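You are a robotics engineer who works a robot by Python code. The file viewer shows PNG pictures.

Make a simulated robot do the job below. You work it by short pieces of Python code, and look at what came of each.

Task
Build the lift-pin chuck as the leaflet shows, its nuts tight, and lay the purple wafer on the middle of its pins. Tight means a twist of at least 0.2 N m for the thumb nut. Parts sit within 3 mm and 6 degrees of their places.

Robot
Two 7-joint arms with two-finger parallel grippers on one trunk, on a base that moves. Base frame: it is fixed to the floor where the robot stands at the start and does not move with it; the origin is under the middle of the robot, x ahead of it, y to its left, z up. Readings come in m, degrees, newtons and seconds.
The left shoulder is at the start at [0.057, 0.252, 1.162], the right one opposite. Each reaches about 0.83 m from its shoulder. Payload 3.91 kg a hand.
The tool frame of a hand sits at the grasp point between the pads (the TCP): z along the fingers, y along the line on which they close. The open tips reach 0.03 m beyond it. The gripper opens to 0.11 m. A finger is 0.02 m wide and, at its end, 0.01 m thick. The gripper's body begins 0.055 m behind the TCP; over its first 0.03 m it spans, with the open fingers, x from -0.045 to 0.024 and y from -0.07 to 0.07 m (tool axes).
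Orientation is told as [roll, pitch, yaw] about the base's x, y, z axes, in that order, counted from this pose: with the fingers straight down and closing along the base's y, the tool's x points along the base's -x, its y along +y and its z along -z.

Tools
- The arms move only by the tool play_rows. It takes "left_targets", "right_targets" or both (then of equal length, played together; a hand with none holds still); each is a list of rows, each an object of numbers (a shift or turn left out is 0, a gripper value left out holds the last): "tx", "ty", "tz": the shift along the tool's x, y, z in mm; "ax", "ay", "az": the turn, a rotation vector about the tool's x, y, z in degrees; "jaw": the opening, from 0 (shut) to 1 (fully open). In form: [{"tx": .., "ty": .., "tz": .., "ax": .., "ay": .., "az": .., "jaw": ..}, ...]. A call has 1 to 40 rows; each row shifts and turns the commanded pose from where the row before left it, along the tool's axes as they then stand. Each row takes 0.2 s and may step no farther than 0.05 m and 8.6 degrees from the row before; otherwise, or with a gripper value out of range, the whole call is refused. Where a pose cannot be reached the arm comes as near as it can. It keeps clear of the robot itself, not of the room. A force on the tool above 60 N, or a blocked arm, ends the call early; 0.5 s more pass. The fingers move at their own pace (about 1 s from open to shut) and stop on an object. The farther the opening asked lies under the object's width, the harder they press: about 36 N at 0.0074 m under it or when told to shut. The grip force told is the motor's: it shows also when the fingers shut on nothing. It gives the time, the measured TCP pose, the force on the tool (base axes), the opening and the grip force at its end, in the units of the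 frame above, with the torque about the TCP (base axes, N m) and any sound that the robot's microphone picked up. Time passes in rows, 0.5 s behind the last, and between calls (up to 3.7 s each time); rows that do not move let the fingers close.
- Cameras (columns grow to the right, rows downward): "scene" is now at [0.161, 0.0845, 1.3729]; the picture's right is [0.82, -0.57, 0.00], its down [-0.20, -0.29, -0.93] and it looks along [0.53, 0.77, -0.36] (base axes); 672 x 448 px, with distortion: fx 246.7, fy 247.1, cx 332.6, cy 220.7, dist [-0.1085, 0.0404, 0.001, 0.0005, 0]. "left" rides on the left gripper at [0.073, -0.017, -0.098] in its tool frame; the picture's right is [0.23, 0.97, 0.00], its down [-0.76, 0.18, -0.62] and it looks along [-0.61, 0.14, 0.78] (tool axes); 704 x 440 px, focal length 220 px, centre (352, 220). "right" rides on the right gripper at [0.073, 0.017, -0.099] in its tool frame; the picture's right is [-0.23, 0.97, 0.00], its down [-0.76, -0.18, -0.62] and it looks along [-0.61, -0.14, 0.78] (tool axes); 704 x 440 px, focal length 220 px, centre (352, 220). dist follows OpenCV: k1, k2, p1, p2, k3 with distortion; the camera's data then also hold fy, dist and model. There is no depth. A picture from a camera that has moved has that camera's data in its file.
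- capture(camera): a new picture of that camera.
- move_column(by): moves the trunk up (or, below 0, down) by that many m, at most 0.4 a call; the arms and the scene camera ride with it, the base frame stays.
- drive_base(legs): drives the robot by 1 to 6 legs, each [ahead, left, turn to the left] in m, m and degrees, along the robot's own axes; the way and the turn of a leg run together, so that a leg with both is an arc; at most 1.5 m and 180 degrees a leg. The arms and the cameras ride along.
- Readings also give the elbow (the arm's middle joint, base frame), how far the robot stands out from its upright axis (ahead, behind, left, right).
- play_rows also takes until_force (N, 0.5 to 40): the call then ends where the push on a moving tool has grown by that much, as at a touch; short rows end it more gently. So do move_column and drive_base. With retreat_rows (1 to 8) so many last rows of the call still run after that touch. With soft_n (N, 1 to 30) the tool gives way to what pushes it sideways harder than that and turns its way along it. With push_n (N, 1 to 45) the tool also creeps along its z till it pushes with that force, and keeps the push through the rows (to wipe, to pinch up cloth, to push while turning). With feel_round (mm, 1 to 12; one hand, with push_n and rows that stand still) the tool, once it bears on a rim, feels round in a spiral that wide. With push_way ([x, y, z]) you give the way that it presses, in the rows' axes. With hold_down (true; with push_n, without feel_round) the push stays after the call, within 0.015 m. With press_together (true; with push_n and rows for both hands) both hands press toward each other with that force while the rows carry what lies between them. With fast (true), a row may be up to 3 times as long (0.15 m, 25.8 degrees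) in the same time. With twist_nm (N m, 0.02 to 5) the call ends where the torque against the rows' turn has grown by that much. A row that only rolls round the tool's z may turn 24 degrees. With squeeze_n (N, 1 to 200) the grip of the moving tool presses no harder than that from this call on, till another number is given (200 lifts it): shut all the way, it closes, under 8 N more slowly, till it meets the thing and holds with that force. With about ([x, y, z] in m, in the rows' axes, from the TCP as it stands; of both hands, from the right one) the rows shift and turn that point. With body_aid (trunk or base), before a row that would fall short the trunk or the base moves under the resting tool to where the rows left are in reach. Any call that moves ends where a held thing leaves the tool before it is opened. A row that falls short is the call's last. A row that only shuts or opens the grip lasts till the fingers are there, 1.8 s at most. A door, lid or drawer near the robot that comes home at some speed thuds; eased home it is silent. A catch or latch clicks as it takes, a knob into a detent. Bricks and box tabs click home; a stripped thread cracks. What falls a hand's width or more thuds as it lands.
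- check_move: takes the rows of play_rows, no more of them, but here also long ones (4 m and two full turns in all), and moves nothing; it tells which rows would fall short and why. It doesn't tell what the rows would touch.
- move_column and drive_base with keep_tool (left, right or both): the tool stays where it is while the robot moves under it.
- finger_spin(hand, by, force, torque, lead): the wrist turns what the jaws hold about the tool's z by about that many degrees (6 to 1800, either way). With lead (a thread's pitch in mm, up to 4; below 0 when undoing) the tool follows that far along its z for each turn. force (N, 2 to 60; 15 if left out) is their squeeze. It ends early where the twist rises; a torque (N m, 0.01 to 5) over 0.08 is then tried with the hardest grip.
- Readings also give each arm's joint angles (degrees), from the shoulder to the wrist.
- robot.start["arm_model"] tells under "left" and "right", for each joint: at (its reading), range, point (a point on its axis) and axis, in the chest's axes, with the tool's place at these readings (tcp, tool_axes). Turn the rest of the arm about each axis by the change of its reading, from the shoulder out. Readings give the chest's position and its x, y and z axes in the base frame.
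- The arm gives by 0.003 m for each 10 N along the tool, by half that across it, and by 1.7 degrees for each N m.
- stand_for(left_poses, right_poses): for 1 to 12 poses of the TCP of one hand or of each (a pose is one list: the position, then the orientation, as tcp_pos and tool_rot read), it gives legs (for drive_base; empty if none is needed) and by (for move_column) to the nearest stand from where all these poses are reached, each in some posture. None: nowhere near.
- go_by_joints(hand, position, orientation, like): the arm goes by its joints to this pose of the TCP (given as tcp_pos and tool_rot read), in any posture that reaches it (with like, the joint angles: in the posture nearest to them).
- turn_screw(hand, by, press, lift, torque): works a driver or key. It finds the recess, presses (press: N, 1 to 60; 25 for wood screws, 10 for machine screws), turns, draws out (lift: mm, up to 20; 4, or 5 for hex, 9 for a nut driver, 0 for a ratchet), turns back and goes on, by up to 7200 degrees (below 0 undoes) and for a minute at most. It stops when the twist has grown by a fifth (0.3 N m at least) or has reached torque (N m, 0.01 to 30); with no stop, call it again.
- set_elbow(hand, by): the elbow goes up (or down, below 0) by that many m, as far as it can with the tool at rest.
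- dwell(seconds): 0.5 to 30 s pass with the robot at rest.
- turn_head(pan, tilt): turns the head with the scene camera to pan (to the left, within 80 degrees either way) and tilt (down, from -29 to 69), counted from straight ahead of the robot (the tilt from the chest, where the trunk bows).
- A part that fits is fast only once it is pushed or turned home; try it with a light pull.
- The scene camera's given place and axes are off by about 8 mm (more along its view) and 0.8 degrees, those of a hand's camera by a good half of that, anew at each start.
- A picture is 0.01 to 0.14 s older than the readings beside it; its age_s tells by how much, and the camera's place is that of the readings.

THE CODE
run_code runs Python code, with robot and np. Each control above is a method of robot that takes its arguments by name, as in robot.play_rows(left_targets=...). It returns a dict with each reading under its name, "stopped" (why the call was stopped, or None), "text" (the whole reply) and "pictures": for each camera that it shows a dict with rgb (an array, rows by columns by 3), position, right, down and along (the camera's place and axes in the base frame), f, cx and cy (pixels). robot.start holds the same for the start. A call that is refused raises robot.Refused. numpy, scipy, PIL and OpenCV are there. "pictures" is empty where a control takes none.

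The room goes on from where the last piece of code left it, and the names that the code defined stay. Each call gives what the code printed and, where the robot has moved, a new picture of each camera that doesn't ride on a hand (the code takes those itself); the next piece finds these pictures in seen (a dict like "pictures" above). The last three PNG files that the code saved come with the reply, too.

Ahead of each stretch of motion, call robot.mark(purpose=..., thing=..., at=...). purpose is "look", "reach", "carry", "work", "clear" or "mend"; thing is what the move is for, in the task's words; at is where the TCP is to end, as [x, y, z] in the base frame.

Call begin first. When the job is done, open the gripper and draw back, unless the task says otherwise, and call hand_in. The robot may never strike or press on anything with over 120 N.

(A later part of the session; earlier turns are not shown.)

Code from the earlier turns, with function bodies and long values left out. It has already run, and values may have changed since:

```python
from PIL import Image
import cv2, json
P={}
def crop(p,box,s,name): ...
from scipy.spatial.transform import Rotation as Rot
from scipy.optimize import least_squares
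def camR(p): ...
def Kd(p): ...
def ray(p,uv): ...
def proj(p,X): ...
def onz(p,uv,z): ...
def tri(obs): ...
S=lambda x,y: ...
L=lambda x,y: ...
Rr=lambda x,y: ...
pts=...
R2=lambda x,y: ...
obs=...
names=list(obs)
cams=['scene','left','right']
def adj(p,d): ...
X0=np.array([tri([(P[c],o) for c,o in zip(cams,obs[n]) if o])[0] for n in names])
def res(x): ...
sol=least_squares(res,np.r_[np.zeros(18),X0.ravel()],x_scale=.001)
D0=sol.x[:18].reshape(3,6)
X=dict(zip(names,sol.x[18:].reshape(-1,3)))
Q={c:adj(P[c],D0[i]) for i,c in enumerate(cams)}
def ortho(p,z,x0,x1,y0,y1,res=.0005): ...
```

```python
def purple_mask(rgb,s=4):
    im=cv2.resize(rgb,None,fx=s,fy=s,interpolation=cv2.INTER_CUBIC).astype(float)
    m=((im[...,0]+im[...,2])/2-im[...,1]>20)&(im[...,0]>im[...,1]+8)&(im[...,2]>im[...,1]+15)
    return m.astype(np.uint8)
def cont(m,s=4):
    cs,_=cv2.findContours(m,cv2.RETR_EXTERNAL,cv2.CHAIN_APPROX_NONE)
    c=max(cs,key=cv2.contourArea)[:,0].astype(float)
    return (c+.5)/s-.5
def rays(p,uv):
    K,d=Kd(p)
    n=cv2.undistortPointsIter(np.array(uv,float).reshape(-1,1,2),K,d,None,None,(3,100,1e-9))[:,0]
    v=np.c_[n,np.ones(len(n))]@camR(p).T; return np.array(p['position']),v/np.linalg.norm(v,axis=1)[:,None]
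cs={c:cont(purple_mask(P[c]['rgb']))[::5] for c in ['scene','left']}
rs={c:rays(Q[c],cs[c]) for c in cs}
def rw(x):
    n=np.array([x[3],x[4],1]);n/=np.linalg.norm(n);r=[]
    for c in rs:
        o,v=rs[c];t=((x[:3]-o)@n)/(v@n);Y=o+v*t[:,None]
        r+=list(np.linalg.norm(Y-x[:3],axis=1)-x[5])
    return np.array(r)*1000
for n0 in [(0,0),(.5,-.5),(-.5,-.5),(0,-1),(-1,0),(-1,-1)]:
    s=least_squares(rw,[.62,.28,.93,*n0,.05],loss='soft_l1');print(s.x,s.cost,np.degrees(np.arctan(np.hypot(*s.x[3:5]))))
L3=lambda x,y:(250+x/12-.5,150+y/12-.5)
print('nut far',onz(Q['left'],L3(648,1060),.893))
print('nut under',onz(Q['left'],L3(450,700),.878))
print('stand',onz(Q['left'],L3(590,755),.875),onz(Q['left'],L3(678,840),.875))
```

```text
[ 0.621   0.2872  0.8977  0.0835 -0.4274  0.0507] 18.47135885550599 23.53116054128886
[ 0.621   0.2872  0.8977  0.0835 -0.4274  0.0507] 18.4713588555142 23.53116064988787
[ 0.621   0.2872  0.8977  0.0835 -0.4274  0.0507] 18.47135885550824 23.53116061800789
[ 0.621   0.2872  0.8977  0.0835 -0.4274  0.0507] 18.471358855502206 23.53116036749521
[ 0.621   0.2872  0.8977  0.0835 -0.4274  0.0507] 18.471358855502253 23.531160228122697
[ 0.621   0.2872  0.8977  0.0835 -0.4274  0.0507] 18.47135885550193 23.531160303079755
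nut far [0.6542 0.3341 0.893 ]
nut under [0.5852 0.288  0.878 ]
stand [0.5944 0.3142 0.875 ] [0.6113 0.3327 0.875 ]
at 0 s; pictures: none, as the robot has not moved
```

```python
for uv in [(590,60),(700,28),(530,50)]:
    print([onz(Q['right'],Rr(*uv),z) for z in (0,.1,.2)])
print('table corners',onz(Q['left'],Rr(298,160),.872),onz(Q['left'],Rr(1234,258),.872))
print('legs',onz(Q['left'],Rr(575,132),0),onz(Q['right'],Rr(555,325),0))
Lp=[[.39,.64,.91,0,0,0],[.48,.48,.93,0,0,0],[.55,.75,.93,0,0,-100],[.48,.56,1.0,0,0,-90]]
Rp=[[.51,.355,.92,0,0,0],[.48,.48,.95,0,0,0],[.51,.59,.93,0,0,80],[.547,.49,1.0,0,0,0],[.44,.533,1.0,0,0,0],[.428,.225,.91,0,0,0],[.654,.334,.91,0,0,0],[.622,.28,.92,0,23,100]]
for a,b in [(Lp,Rp),(Lp+[[.654,.334,.91,0,0,0],[.59,.288,.91,0,0,0]],Rp)]:
    r=robot.stand_for(left_poses=a,right_poses=b);print(r['text'])
```

```text
[array([ 0.091 , -0.1716,  0.    ]), array([ 0.102 , -0.1535,  0.1   ]), array([ 0.1131, -0.1353,  0.2   ])]
[array([0.105 , 0.0866, 0.    ]), array([0.115 , 0.0853, 0.1   ]), array([0.125 , 0.0841, 0.2   ])]
[array([ 0.0395, -0.2963,  0.    ]), array([ 0.0544, -0.2688,  0.1   ]), array([ 0.0694, -0.2413,  0.2   ])]
table corners [0.3889 0.0618 0.872 ] [0.2784 0.8527 0.872 ]
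legs [0.4161 0.0807 0.    ] [ 0.6517 -0.5437  0.    ]
legs: [[0.0, 0.45, 0.0], [0.0, 0.0, 15.0]]
by: -0.1
legs: None
by: None
at 0 s; pictures: scene
```

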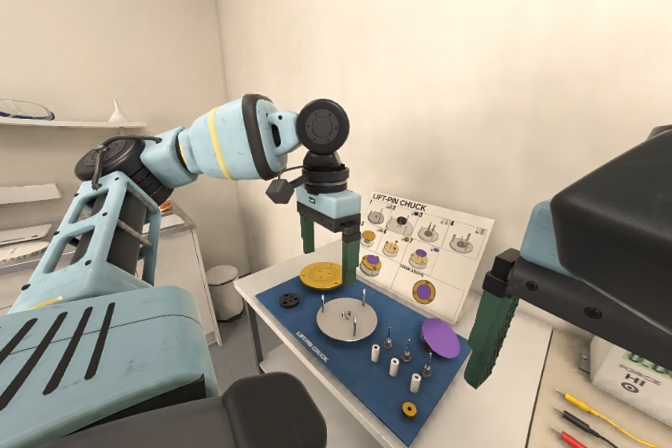

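```python
print('cab foot',onz(Q['scene'],(220,346),0),onz(Q['scene'],(220,346),.1),'top corner',[onz(Q['scene'],(197,226),z) for z in (.85,.9,.95)])
print('cab top corner left cam',[onz(Q['left'],Rr(1137,198),z) for z in (.85,.9,.95)], onz(Q['left'],Rr(1290,0),0),onz(Q['left'],Rr(1167,192),0))
print('bin',onz(Q['scene'],(228,322),0))
print('leaflet bottom right',onz(Q['scene'],(455,324),.875))
AM=robot.start['arm_model']
R0=np.diag([-1.,1,-1])
def RofRPY(rpy): return Rot.from_euler('xyz',rpy,degrees=True).as_matrix()@R0
def RPY(R): return Rot.from_matrix(R@R0).as_euler('xyz',degrees=True)
def fk(h,q):
    m=AM[h];R=np.eye(3);t=np.zeros(3);pts=[]
    for i in range(7):
        a=np.array(m['axis'][i]);a/=np.linalg.norm(a);p=np.array(m['point'][i])
        pts.append(R@p+t)
        Ri=Rot.from_rotvec(a*np.radians(q[i]-m['at'][i])).as_matrix()
        t=R@(p-Ri@p)+t;R=R@Ri
    return R@np.array(m['tcp'])+t,R@np.array(m['tool_axes']).T,np.array(pts)
st=robot.start
C=np.array(st['chest axes']).T;cp=np.array(st['chest position'])
for h in ['left','right']:
    p,R,pts=fk(h,st[h+'_joint angles']);print(C@p+cp,RPY(C@R),pts@C.T+cp)
crop(P['right'],(220,0,420,70),6,'a.png')
```

```text
cab foot [0.2113 1.494  0.    ] [0.2074 1.3905 0.1   ] top corner [array([0.2473, 1.556 , 0.85  ]), array([0.2386, 1.4131, 0.9   ]), array([0.2299, 1.2702, 0.95  ])]
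cab top corner left cam [array([0.2578, 0.7481, 0.85  ]), array([0.2599, 0.7035, 0.9   ]), array([0.2619, 0.659 , 0.95  ])] [-0.1538  1.5142  0.    ] [0.1941 1.5693 0.    ]
bin [0.3152 1.6949 0.    ]
leaflet bottom right [0.7134 0.2984 0.875 ]
[0.352  0.3788 1.1788] [-0.0239 -0.0709  0.0864] [[0.0566 0.1811 1.1615]
 [0.0566 0.2511 1.1615]
 [0.0622 0.3425 1.2012]
 [0.1022 0.5492 1.3054]
 [0.1915 0.5091 1.3365]
 [0.3517 0.3789 1.3688]
 [0.3517 0.3789 1.3138]]
[0.3022 0.0515 1.235 ] [ 0.6483  1.159  -1.6739] [[ 0.0566 -0.1829  1.1615]
 [ 0.0566 -0.2529  1.1615]
 [ 0.1502 -0.2518  1.1964]
 [ 0.3632 -0.2229  1.291 ]
 [ 0.3635 -0.1336  1.3419]
 [ 0.3059  0.0493  1.4249]
 [ 0.3049  0.0499  1.3699]]
at 0 s; pictures: a.png
```

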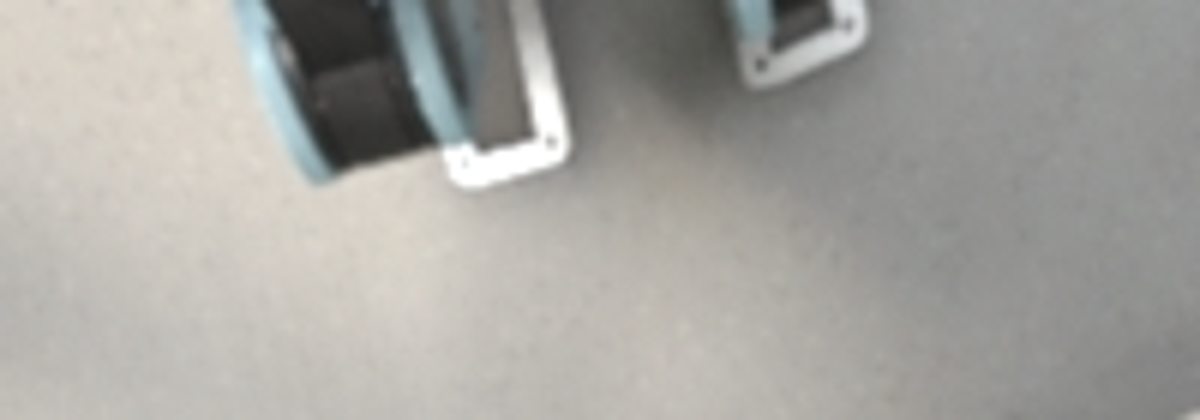

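```python
def ik(h,p,R,stand,q0=None,tries=6,dz=0):
    Rb=Rot.from_euler('z',stand[2],degrees=True).as_matrix()
    Cw=Rb@C;cw=Rb@cp+np.array([stand[0],stand[1],dz])
    pl=Cw.T@(np.array(p)-cw);Rl=Cw.T@R
    rg=np.array(AM[h]['range']);mid=rg.mean(1);half=(rg[:,1]-rg[:,0])/2
    def f(q):
        a,B,_=fk(h,q)
        return np.r_[(a-pl)*1000,Rot.from_matrix(B@Rl.T).as_rotvec()*300,1.0*((q-mid)/half)**4]
    s=least_squares(f,np.clip(q0 if q0 is not None else AM[h]['at'],rg[:,0]+1,rg[:,1]-1),bounds=(rg[:,0],rg[:,1]),max_nfev=150)
    return s.x,np.linalg.norm(s.fun[:6]),np.min(half-np.abs(s.x-mid))
stand=(0.04,0.43,10)
for h,Ps in [('left',Lp+[[.654,.334,.91,0,0,-40],[.59,.288,.91,0,0,-40]]),('right',Rp)]:
    for p in Ps:
        q,e,m=ik(h,p[:3],RofRPY(p[3:]),stand);print(h,p,np.round(q),round(e,1),round(m))
```

```text
left [0.39, 0.64, 0.91, 0, 0, 0] [-52. 143.  62. 126.  88. -68.  77.] 0.0 4
left [0.48, 0.48, 0.93, 0, 0, 0] [-66. 147.  84. 117.  86. -73.  74.] 116.0 0
left [0.55, 0.75, 0.93, 0, 0, -100] [-53. 144.  63.  88. 102. -72. -62.] 0.0 3
left [0.48, 0.56, 1.0, 0, 0, -90] [-62. 147.  90. 112.  93. -85. -21.] 52.4 0
left [0.654, 0.334, 0.91, 0, 0, -40] [-66. 147.  82. 107.  84. -56.  25.] 298.5 0
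left [0.59, 0.288, 0.91, 0, 0, -40] [-66. 147.  82. 114.  83. -56.  32.] 308.1 0
right [0.51, 0.355, 0.92, 0, 0, 0] [114.  39. -99. 112.  87. -82.  83.] 0.0 32
right [0.48, 0.48, 0.95, 0, 0, 0] [ 119.   18. -100.  103.   93.  -81.   94.] 0.0 34
right [0.51, 0.59, 0.93, 0, 0, 80] [114.  -2. -97.  74.  92. -83.   6.] 0.0 21
right [0.547, 0.49, 1.0, 0, 0, 0] [124.  15. -99.  87. 100. -85.  81.] 0.0 30
right [0.44, 0.533, 1.0, 0, 0, 0] [126.   9. -97. 100. 100. -83. 100.] 0.0 32
right [0.428, 0.225, 0.91, 0, 0, 0] [107.  66. -95. 136.  79. -84.  80.] 0.0 8
right [0.654, 0.334, 0.91, 0, 0, 0] [112.  31. -96.  77.  89. -82.  56.] 0.0 33
right [0.622, 0.28, 0.92, 0, 23, 100] [ 121.   31. -111.   88.   84.  -92.  -33.] 0.0 23
at 0 s; pictures: none, as the robot has not moved
```

```python
for stand in [(0.04,0.43,10),(0.08,0.36,8),(0.10,0.30,0)]:
  print(stand)
  for p in Lp+[[.654,.334,.91,0,0,-40],[.59,.288,.91,0,0,-40]]:
        q,e,m=ik('left',p[:3],RofRPY(p[3:]),stand,q0=[110,50,-99,110,87,-82,60]);print(p,np.round(q),round(e,1),round(m))
  for p in [Rp[2],Rp[5],Rp[7]]:
        q,e,m=ik('right',p[:3],RofRPY(p[3:]),stand);print('R',p,np.round(q),round(e,1),round(m))
```

```text
(0.04, 0.43, 10)
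[0.39, 0.64, 0.91, 0, 0, 0] [ 113.   41. -100.  126.   83.  -81.   76.] 0.0 18
[0.48, 0.48, 0.93, 0, 0, 0] [116.   9. -99.  95.  91. -81.  76.] 0.0 32
[0.55, 0.75, 0.93, 0, 0, -100] [114.  39. -97.  88.  90. -83. -61.] 0.0 32
[0.48, 0.56, 1.0, 0, 0, -90] [125.  22. -98. 103.  99. -84. -20.] 0.0 31
[0.654, 0.334, 0.91, 0, 0, -40] [107. -23. -90.  33.  84. -80.   7.] 60.5 0
[0.59, 0.288, 0.91, 0, 0, -40] [106. -23. -90.  45.  82. -82.  18.] 51.9 0
R [0.51, 0.59, 0.93, 0, 0, 80] [114.  -2. -97.  74.  92. -83.   6.] 0.0 21
R [0.428, 0.225, 0.91, 0, 0, 0] [107.  66. -95. 136.  79. -84.  80.] 0.0 8
R [0.622, 0.28, 0.92, 0, 23, 100] [ 121.   31. -111.   88.   84.  -92.  -33.] 0.0 23
(0.08, 0.36, 8)
[0.39, 0.64, 0.91, 0, 0, 0] [109.  60. -98. 136.  79. -84.  69.] 0.0 8
[0.48, 0.48, 0.93, 0, 0, 0] [ 117.   25. -100.  113.   89.  -81.   80.] 0.0 31
[0.55, 0.75, 0.93, 0, 0, -100] [113.  54. -96.  97.  89. -84. -66.] 0.0 31
[0.48, 0.56, 1.0, 0, 0, -90] [126.  39. -98. 117.  98. -85. -20.] 0.0 27
[0.654, 0.334, 0.91, 0, 0, -40] [108. -16. -92.  39.  86. -85.   7.] 0.0 7
[0.59, 0.288, 0.91, 0, 0, -40] [109. -15. -94.  57.  87. -85.  23.] 0.0 8
R [0.51, 0.59, 0.93, 0, 0, 80] [111. -17. -94.  61.  89. -86.   6.] 0.0 6
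R [0.428, 0.225, 0.91, 0, 0, 0] [ 111.   49. -101.  138.   79.  -83.   98.] 0.0 6
R [0.622, 0.28, 0.92, 0, 23, 100] [ 122.   19. -113.   88.   89.  -91.  -24.] 0.0 24
(0.1, 0.3, 0)
[0.39, 0.64, 0.91, 0, 0, 0] [ 84.  87. -74. 144.  77. -83.  58.] 0.0 0
[0.48, 0.48, 0.93, 0, 0, 0] [ 115.   47. -100.  128.   85.  -83.   81.] 0.0 16
[0.55, 0.75, 0.93, 0, 0, -100] [107.  76. -88. 104.  87. -85. -72.] 0.0 30
[0.48, 0.56, 1.0, 0, 0, -90] [125.  62. -96. 130.  96. -89. -23.] 0.0 14
[0.654, 0.334, 0.91, 0, 0, -40] [112.  12. -98.  74.  90. -82.  23.] 0.0 33
[0.59, 0.288, 0.91, 0, 0, -40] [113.   9. -99.  86.  89. -81.  36.] 0.0 32
R [0.51, 0.59, 0.93, 0, 0, 80] [107. -23. -90.  64.  82. -83.   7.] 69.0 0
R [0.428, 0.225, 0.91, 0, 0, 0] [ 115.   27. -103.  129.   82.  -80.  103.] 0.0 15
R [0.622, 0.28, 0.92, 0, 23, 100] [ 120.   -1. -110.   73.   91.  -93.  -27.] 0.0 22
at 0 s; pictures: none, as the robot has not moved
```

```python
from scipy.spatial.transform import Slerp
ST=dict(robot.start)
def pose(h,r=None):
    r=r or ST; return np.array(r[h+'_tcp_pos'],float),RofRPY(r[h+'_tool_rot'])
def row(pa,Ra,pb,Rb):
    t=Ra.T@(np.array(pb)-pa)*1000;a=Rot.from_matrix(Ra.T@Rb).as_rotvec(degrees=True)
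    return dict(tx=float(t[0]),ty=float(t[1]),tz=float(t[2]),ax=float(a[0]),ay=float(a[1]),az=float(a[2]))
def rel(stand,p6,mirror=False):
    Rb=Rot.from_euler('z',stand[2],degrees=True).as_matrix()
    p=Rb.T@(np.array(p6[:3])-[stand[0],stand[1],0]);R=Rb.T@RofRPY(p6[3:])
    if mirror:
        M=np.diag([1,-1.,1]);p=M@p;R=M@R@M
    return p,R
for stand in [(0.08,0.36,8),(0.06,0.41,8)]:
  for p6,mi in [(Rp[2],0),(Rp[5],0),(Rp[7],0),([.654,.334,.91,0,0,-40],1),([.59,.288,.91,0,0,-40],1),(Lp[0],1),([.39,.64,1.0,0,0,0],1)]:
    p,R=rel(stand,p6,mi)
    r=robot.check_move(right_targets=[row(*pose('right'),p,R)]);print(stand,p6,mi,r['text'])
```

```text
(0.08, 0.36, 8) [0.51, 0.59, 0.93, 0, 0, 80] 0 every row is in reach
(0.08, 0.36, 8) [0.428, 0.225, 0.91, 0, 0, 0] 0 every row is in reach
(0.08, 0.36, 8) [0.622, 0.28, 0.92, 0, 23, 100] 0 every row is in reach
(0.08, 0.36, 8) [0.654, 0.334, 0.91, 0, 0, -40] 1 every row is in reach
(0.08, 0.36, 8) [0.59, 0.288, 0.91, 0, 0, -40] 1 every row is in reach
(0.08, 0.36, 8) [0.39, 0.64, 0.91, 0, 0, 0] 1 every row is in reach
(0.08, 0.36, 8) [0.39, 0.64, 1.0, 0, 0, 0] 1 every row is in reach
(0.06, 0.41, 8) [0.51, 0.59, 0.93, 0, 0, 80] 0 every row is in reach
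(0.06, 0.41, 8) [0.428, 0.225, 0.91, 0, 0, 0] 0 every row is in reach
(0.06, 0.41, 8) [0.622, 0.28, 0.92, 0, 23, 100] 0 every row is in reach
(0.06, 0.41, 8) [0.654, 0.334, 0.91, 0, 0, -40] 1 right hand would fall short: row 1 (row 1: the arm would meet the robot's body; short by 0.086 m and 10.0 degrees; no clear posture reaches the last pose from here; it does with the base 0.1 m ahead and 0.0 to the left; it does with the tool turned by [22.0, -20.0, 0.0] degrees about the base axes; with body_aid the robot looks for a place from which the rows are in reach)
(0.06, 0.41, 8) [0.59, 0.288, 0.91, 0, 0, -40] 1 right hand would fall short: row 1 (row 1: the arm would meet the robot's body; short by 0.092 m and 12.0 degrees; no clear posture reaches the last pose from here; it does with the base 0.071 m ahead and 0.071 to the left; it does with the tool turned by [11.0, -10.0, 0.0] degrees about the base axes; with body_aid the robot looks for a place from which the rows are in reach)
(0.06, 0.41, 8) [0.39, 0.64, 0.91, 0, 0, 0] 1 every row is in reach
(0.06, 0.41, 8) [0.39, 0.64, 1.0, 0, 0, 0] 1 every row is in reach
at 0 s; pictures: scene
```

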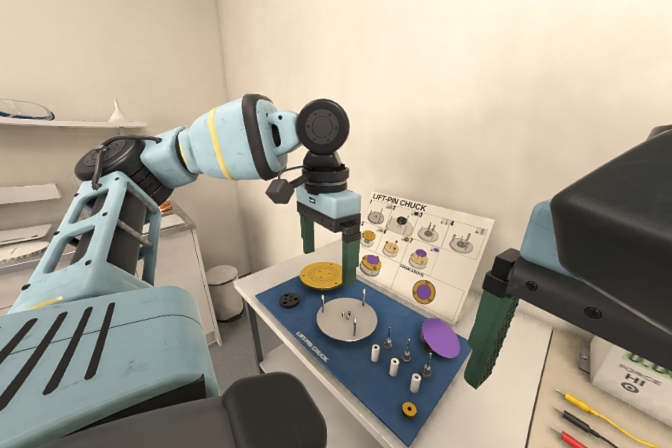

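```python
import pickle
SH={}
def snap(name,cam):
    r=robot.capture(camera=cam);p=dict(r['pictures'][cam]);p['cam']=cam
    p['st']={k:v for k,v in ST.items() if k not in('pictures','arm_model','text')}
    p['st'].update({k:v for k,v in r.items() if k not in('pictures','text')})
    SH[name]=p;return p
for c in cams:
    p=dict(P[c]);p['cam']=c;p['st']={k:v for k,v in robot.start.items() if k not in('pictures','arm_model','text')};SH[c[0]+'0']=p
def upd(r,show=True):
    ST.update(r)
    if show: print(r['text'])
    return r
robot.mark(purpose='reach',thing='parts of the lift-pin chuck',at=[0.377,0.784,1.18])
upd(robot.drive_base(legs=[[0.10,0.357,7.7]]),False)
upd(robot.turn_head(pan=10,tilt=24))
for c in cams:
    p=snap(c[0]+'1',c);crop(p,(0,0,p['rgb'].shape[1],p['rgb'].shape[0]),2,c+'.png')
print({k:v for k,v in SH['s1'].items() if k not in('rgb','st')})
```

```text
t: 5.8
left_tcp_pos: [0.369, 0.7823, 1.1787]
left_tool_rot: [0.0, 0.1, 8.1]
left_wrist_force: [-0.5, 1.3, -0.8]
left_moment: [0.0, 0.0, 0.03]
left_gripper_width: 0.1103
left_grip_force: 0.0
left_joint angles: [16.3, 113.7, 33.5, 117.8, 122.5, -98.8, 39.2]
left_elbow: [0.0985, 0.9143, 1.3032]
right_tcp_pos: [0.366, 0.4503, 1.2327]
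right_tool_rot: [0.7, 1.2, 6.3]
right_wrist_force: [0.3, -0.2, -0.4]
right_moment: [0.02, -0.01, 0.01]
right_gripper_width: 0.1102
right_grip_force: 0.1
right_joint angles: [134.8, -0.5, -61.9, 96.3, 116.5, -112.4, 109.5]
right_elbow: [0.4654, 0.1868, 1.291]
the right forearm leant on something, up to 5 N
trunk travel left (down, up): [-0.423, 0.091]
robot x, y, heading: [0.0736, 0.3549, 8.0]
stands out: [0.435, 0.281, 0.629, 0.317]
chest position: [0.1118, 0.3617, 1.1706]
chest axes: [[0.9022, 0.1279, -0.4119], [-0.1404, 0.9901, 0.0], [0.4078, 0.0578, 0.9113]]
head pan, tilt: [10.0, 24.0]
{'position': array([0.2716, 0.4025, 1.3675]), 'right': array([ 0.3103, -0.9506,  0.    ]), 'down': array([-0.3869, -0.1263, -0.9134]), 'along': array([ 0.8684,  0.2835, -0.407 ]), 'f': 246.7, 'cx': 332.6, 'cy': 220.7, 'fy': 247.1, 'dist': array([-0.1085,  0.0404,  0.001 ,  0.0005,  0.    ]), 'model': 'radial', 'age_s': 0.041, 'cam': 'scene'}
at 6 s; pictures: scene, scene.png, left.png, right.png
```

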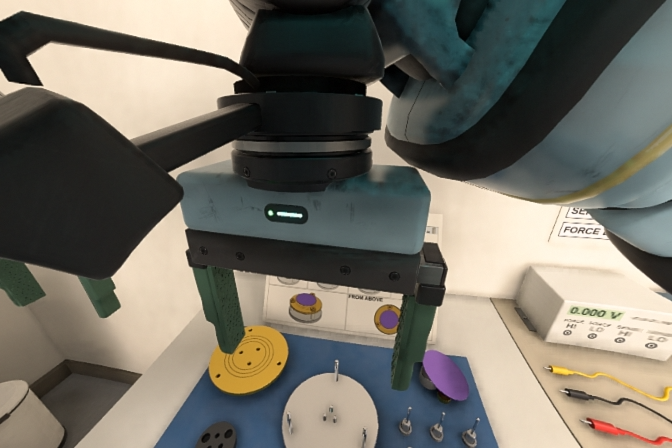

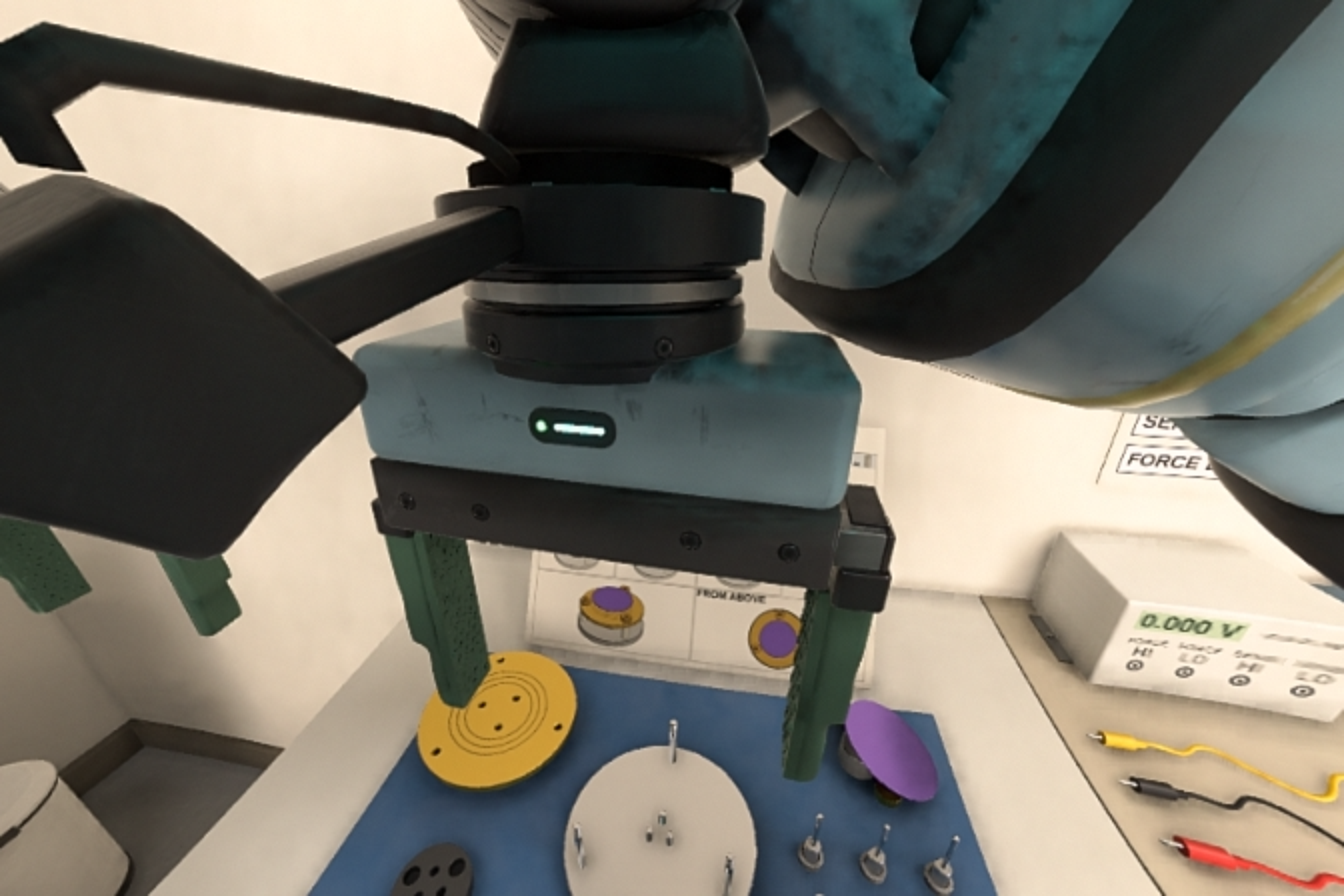

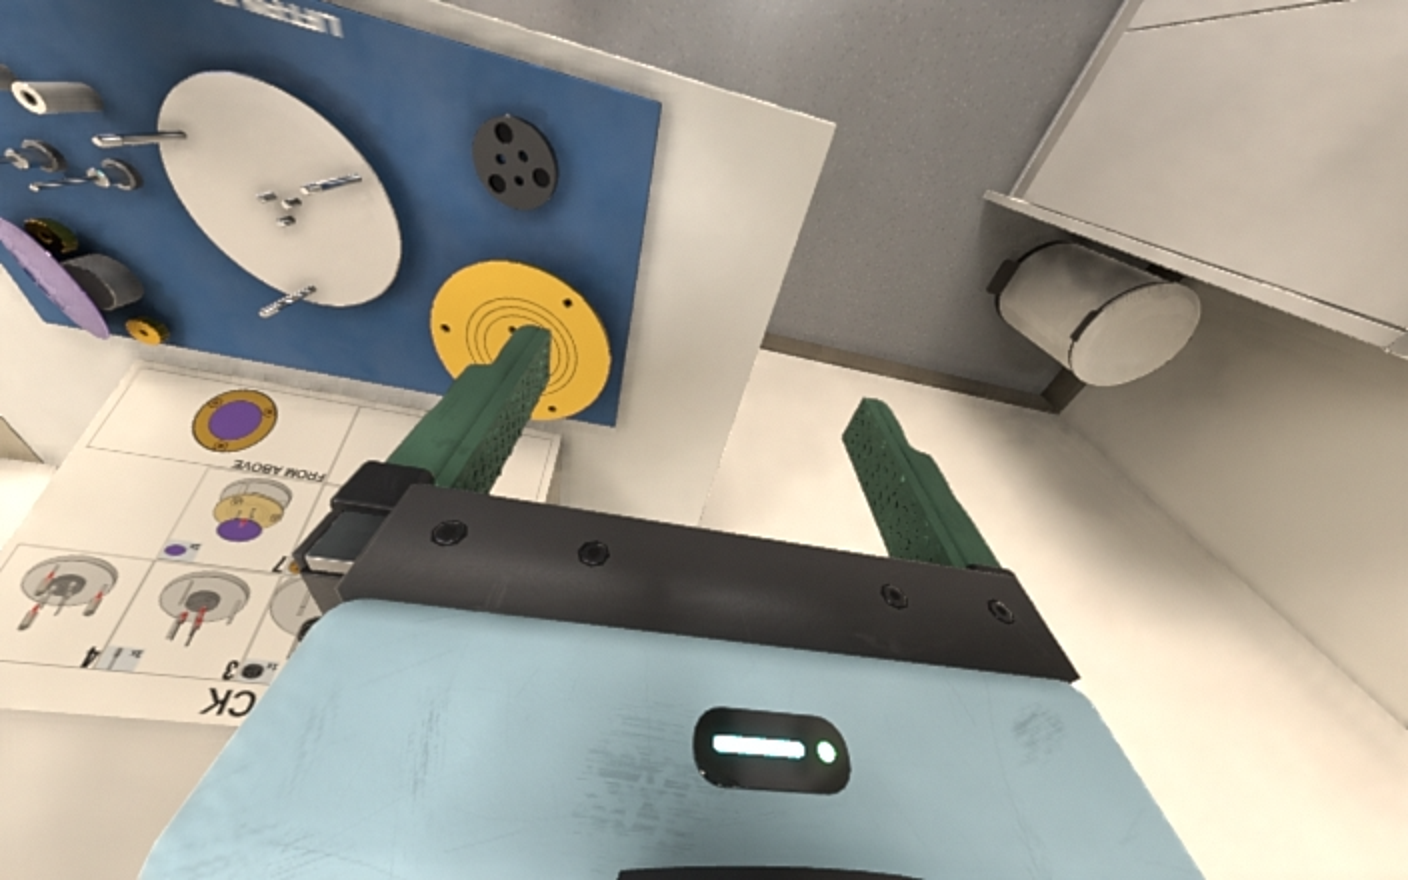

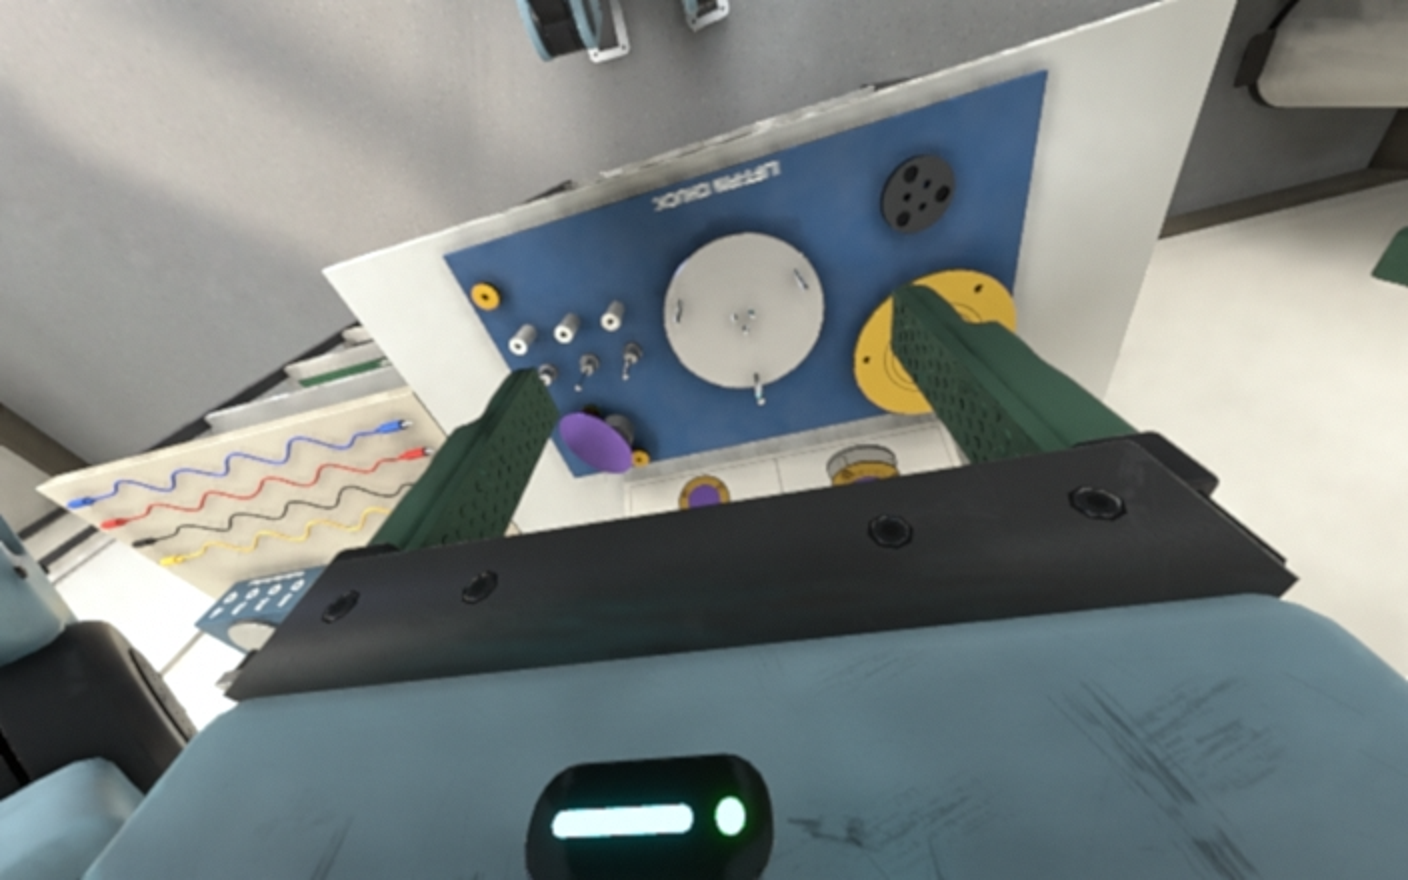

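```python
CMD={h:pose(h) for h in ['left','right']}
JAW={'left':1.,'right':1.}
def plan(h,wps,v=0.035,w=7.0,jaw=None,blend=0.03,n=None,start=None):
    """wps: list of (pos,R); rounded corners, eased speed. returns list of poses"""
    p0,Ra=start or CMD[h]
    ps=[p0]+[np.array(a,float) for a,_ in wps];Rs=[Ra]
    for _,b in wps: Rs.append(Rs[-1] if b is None else (RofRPY(b) if np.ndim(b)==1 else b))
    seg=np.array([max(np.linalg.norm(ps[i+1]-ps[i])/v,np.degrees(Rot.from_matrix(Rs[i].T@Rs[i+1]).magnitude())/w,1e-3) for i in range(len(wps))])
    T=np.r_[0,np.cumsum(seg)];ps=np.array(ps);sl=Slerp(T,Rot.from_matrix(Rs))
    lin=lambda t:np.array([np.interp(t,T,ps[:,k]) for k in range(3)])
    def at(t):
        for i in range(1,len(T)-1):
            d=min(blend/v,seg[i-1]/2,seg[i]/2)
            if abs(t-T[i])<d:
                s=(t-T[i]+d)/(2*d);return (1-s)**2*lin(T[i]-d)+2*s*(1-s)*ps[i]+s*s*lin(T[i]+d)
        return lin(t)
    N=n or (int(np.ceil(T[-1]))+(1 if T[-1]>0.3 else 0))
    wt=np.ones(N)
    if N>2: wt[0]=wt[-1]=.5
    ts=np.minimum(np.cumsum(wt)/wt.sum()*T[-1],T[-1])
    return [(at(t),sl(t).as_matrix()) for t in ts]
def torows(h,poses,jaw=None,jaw_from=0.):
    a=CMD[h];rows=[];N=len(poses)
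    for i,b in enumerate(poses):
        r=row(*a,*b);a=b
        if jaw is not None and (i+1)/N>jaw_from: r['jaw']=float(jaw)
        rows.append(r)
    return rows
def brief(r,hs):
    for h in hs:
        print(h,'t',r['t'],'pos',r[h+'_tcp_pos'],'rot',r[h+'_tool_rot'],'cmd',np.round(CMD[h][0],4),np.round(RPY(CMD[h][1]),1),'F',r[h+'_wrist_force'],'M',r[h+'_moment'],'w',r[h+'_gripper_width'],'g',r[h+'_grip_force'],'q',r[h+'_joint angles'])
    ex=[l for l in r['text'].split('\n') if not l.startswith(('t:','left_','right_','trunk','robot x','stands','chest','head pan'))]
    if ex or r['stopped']: print('!!',r['stopped'],ex)
def move(h,wps,jaw=None,v=0.035,w=7.0,blend=0.03,jaw_from=0.,n=None,**kw):
    ps=plan(h,wps,v,w,blend=blend,n=n);rows=torows(h,ps,jaw,jaw_from)
    r=robot.play_rows(**{h+'_targets':rows},**kw);upd(r,False)
    CMD[h]=ps[-1] if not r['stopped'] else pose(h)
    brief(r,[h]);return r
robot.mark(purpose='reach',thing='lift pins',at=[0.50,0.27,1.04])
move('right',[([0.43,0.43,1.17],[0,0,8]),([0.50,0.27,1.04],[0,0,8])],jaw=0.3)
upd(robot.turn_head(pan=8,tilt=48),False);brief(ST,[])
for c in ['scene','right']:
    p=snap(c[0]+'2',c);crop(p,(0,0,p['rgb'].shape[1],p['rgb'].shape[0]),2,c+'.png')
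```

```text
right t 8.2 pos [0.5031, 0.2689, 1.0437] rot [-0.2, 0.1, 8.2] cmd [0.5  0.27 1.04] [0. 0. 8.] F [0.1, -0.5, 0.2] M [0.01, 0.02, -0.01] w 0.0328 g 0.1 q [123.8, 39.7, -88.0, 119.0, 100.4, -93.7, 79.7]
!! None ["right joints allow a turn about the tool's z of: [90.0, -250.0]"]
at 9 s; pictures: scene, scene.png, right.png
```

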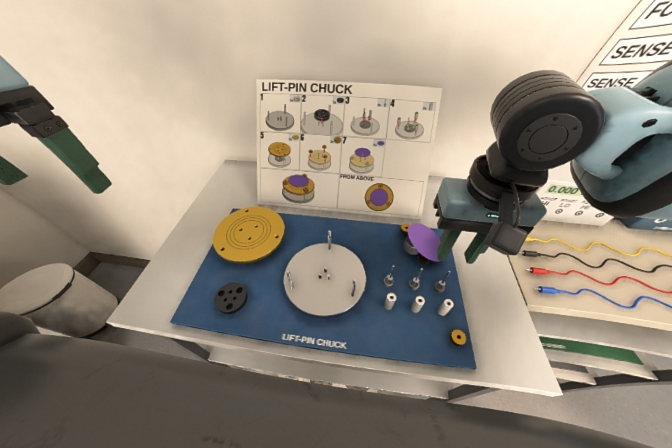

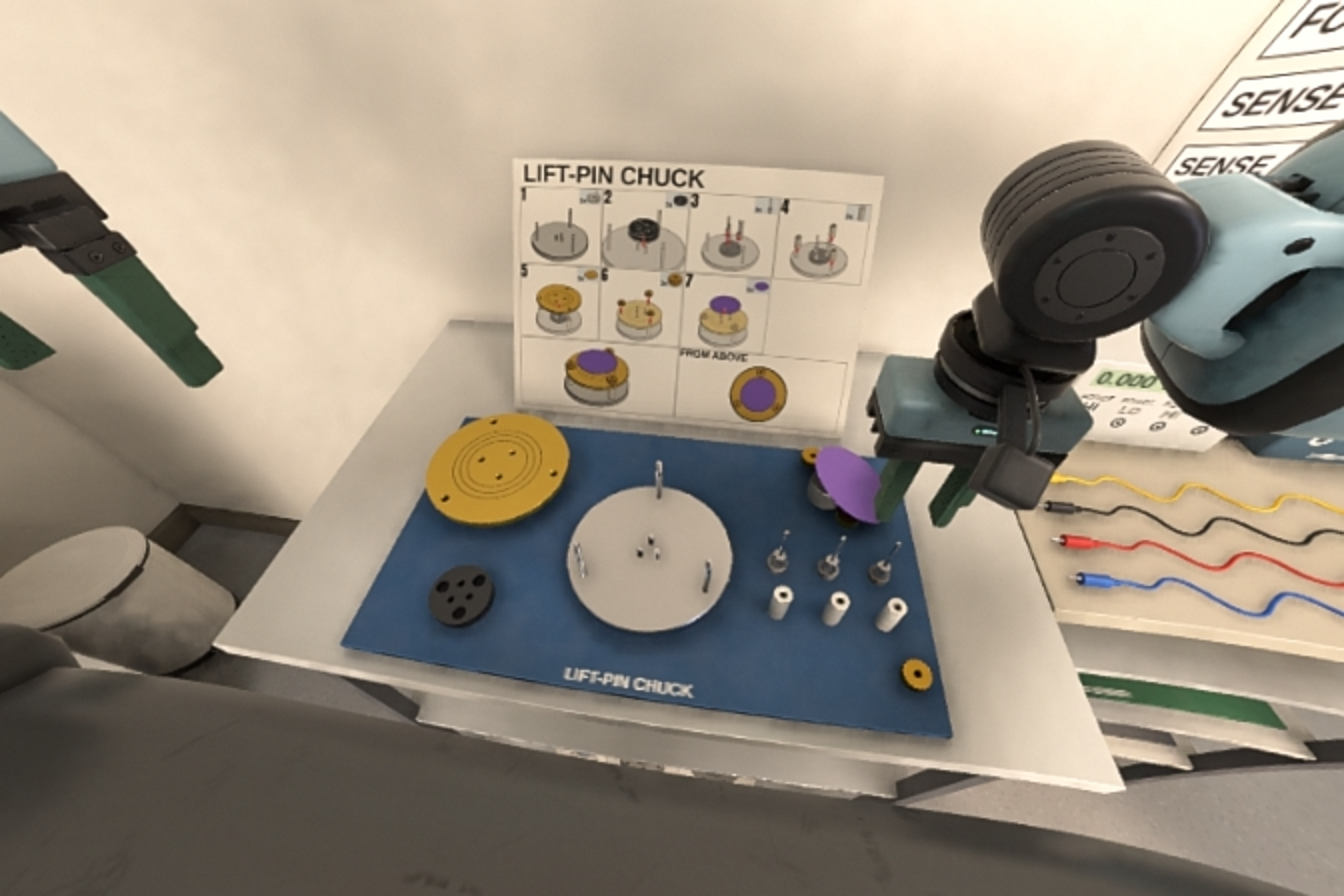

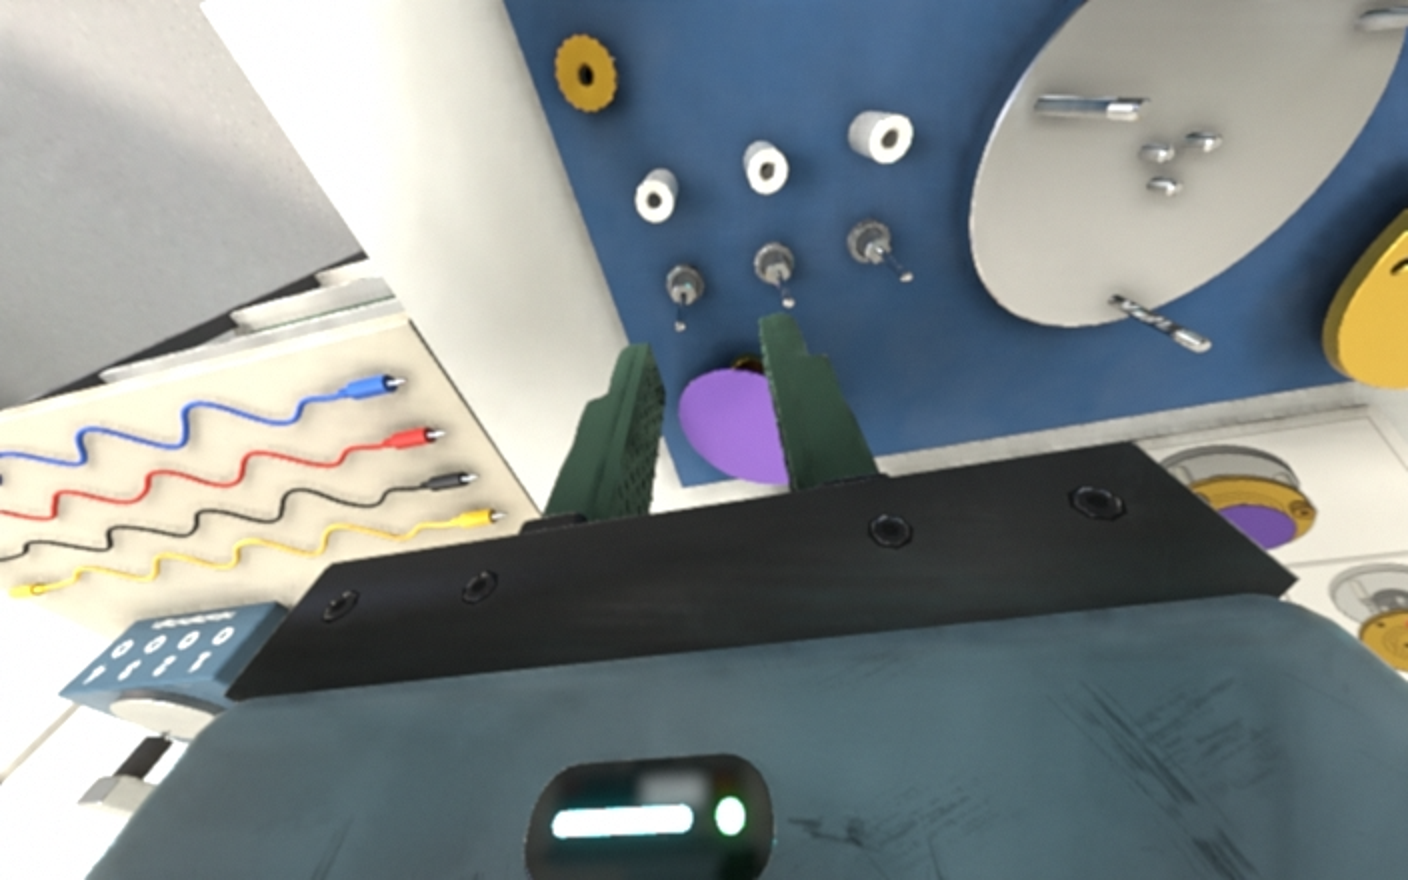

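```python
CMD['right']=pose('right')
def crop(p,box,s,name=None,rot=False):
    im=Image.fromarray(p['rgb'] if isinstance(p,dict) else p).crop(box)
    im=im.resize((im.width*s,im.height*s),Image.LANCZOS)
    if rot: im=im.rotate(180)
    if name: im.save(name)
    return im
crop(SH['s2'],(252,75,447,220),8,'a.png')
crop(SH['l1'],(0,170,200,370),6,'b.png',True)
crop(SH['l1'],(0,20,200,190),7,'c.png')
```

```text
at 9 s; pictures: a.png, b.png, c.png
```

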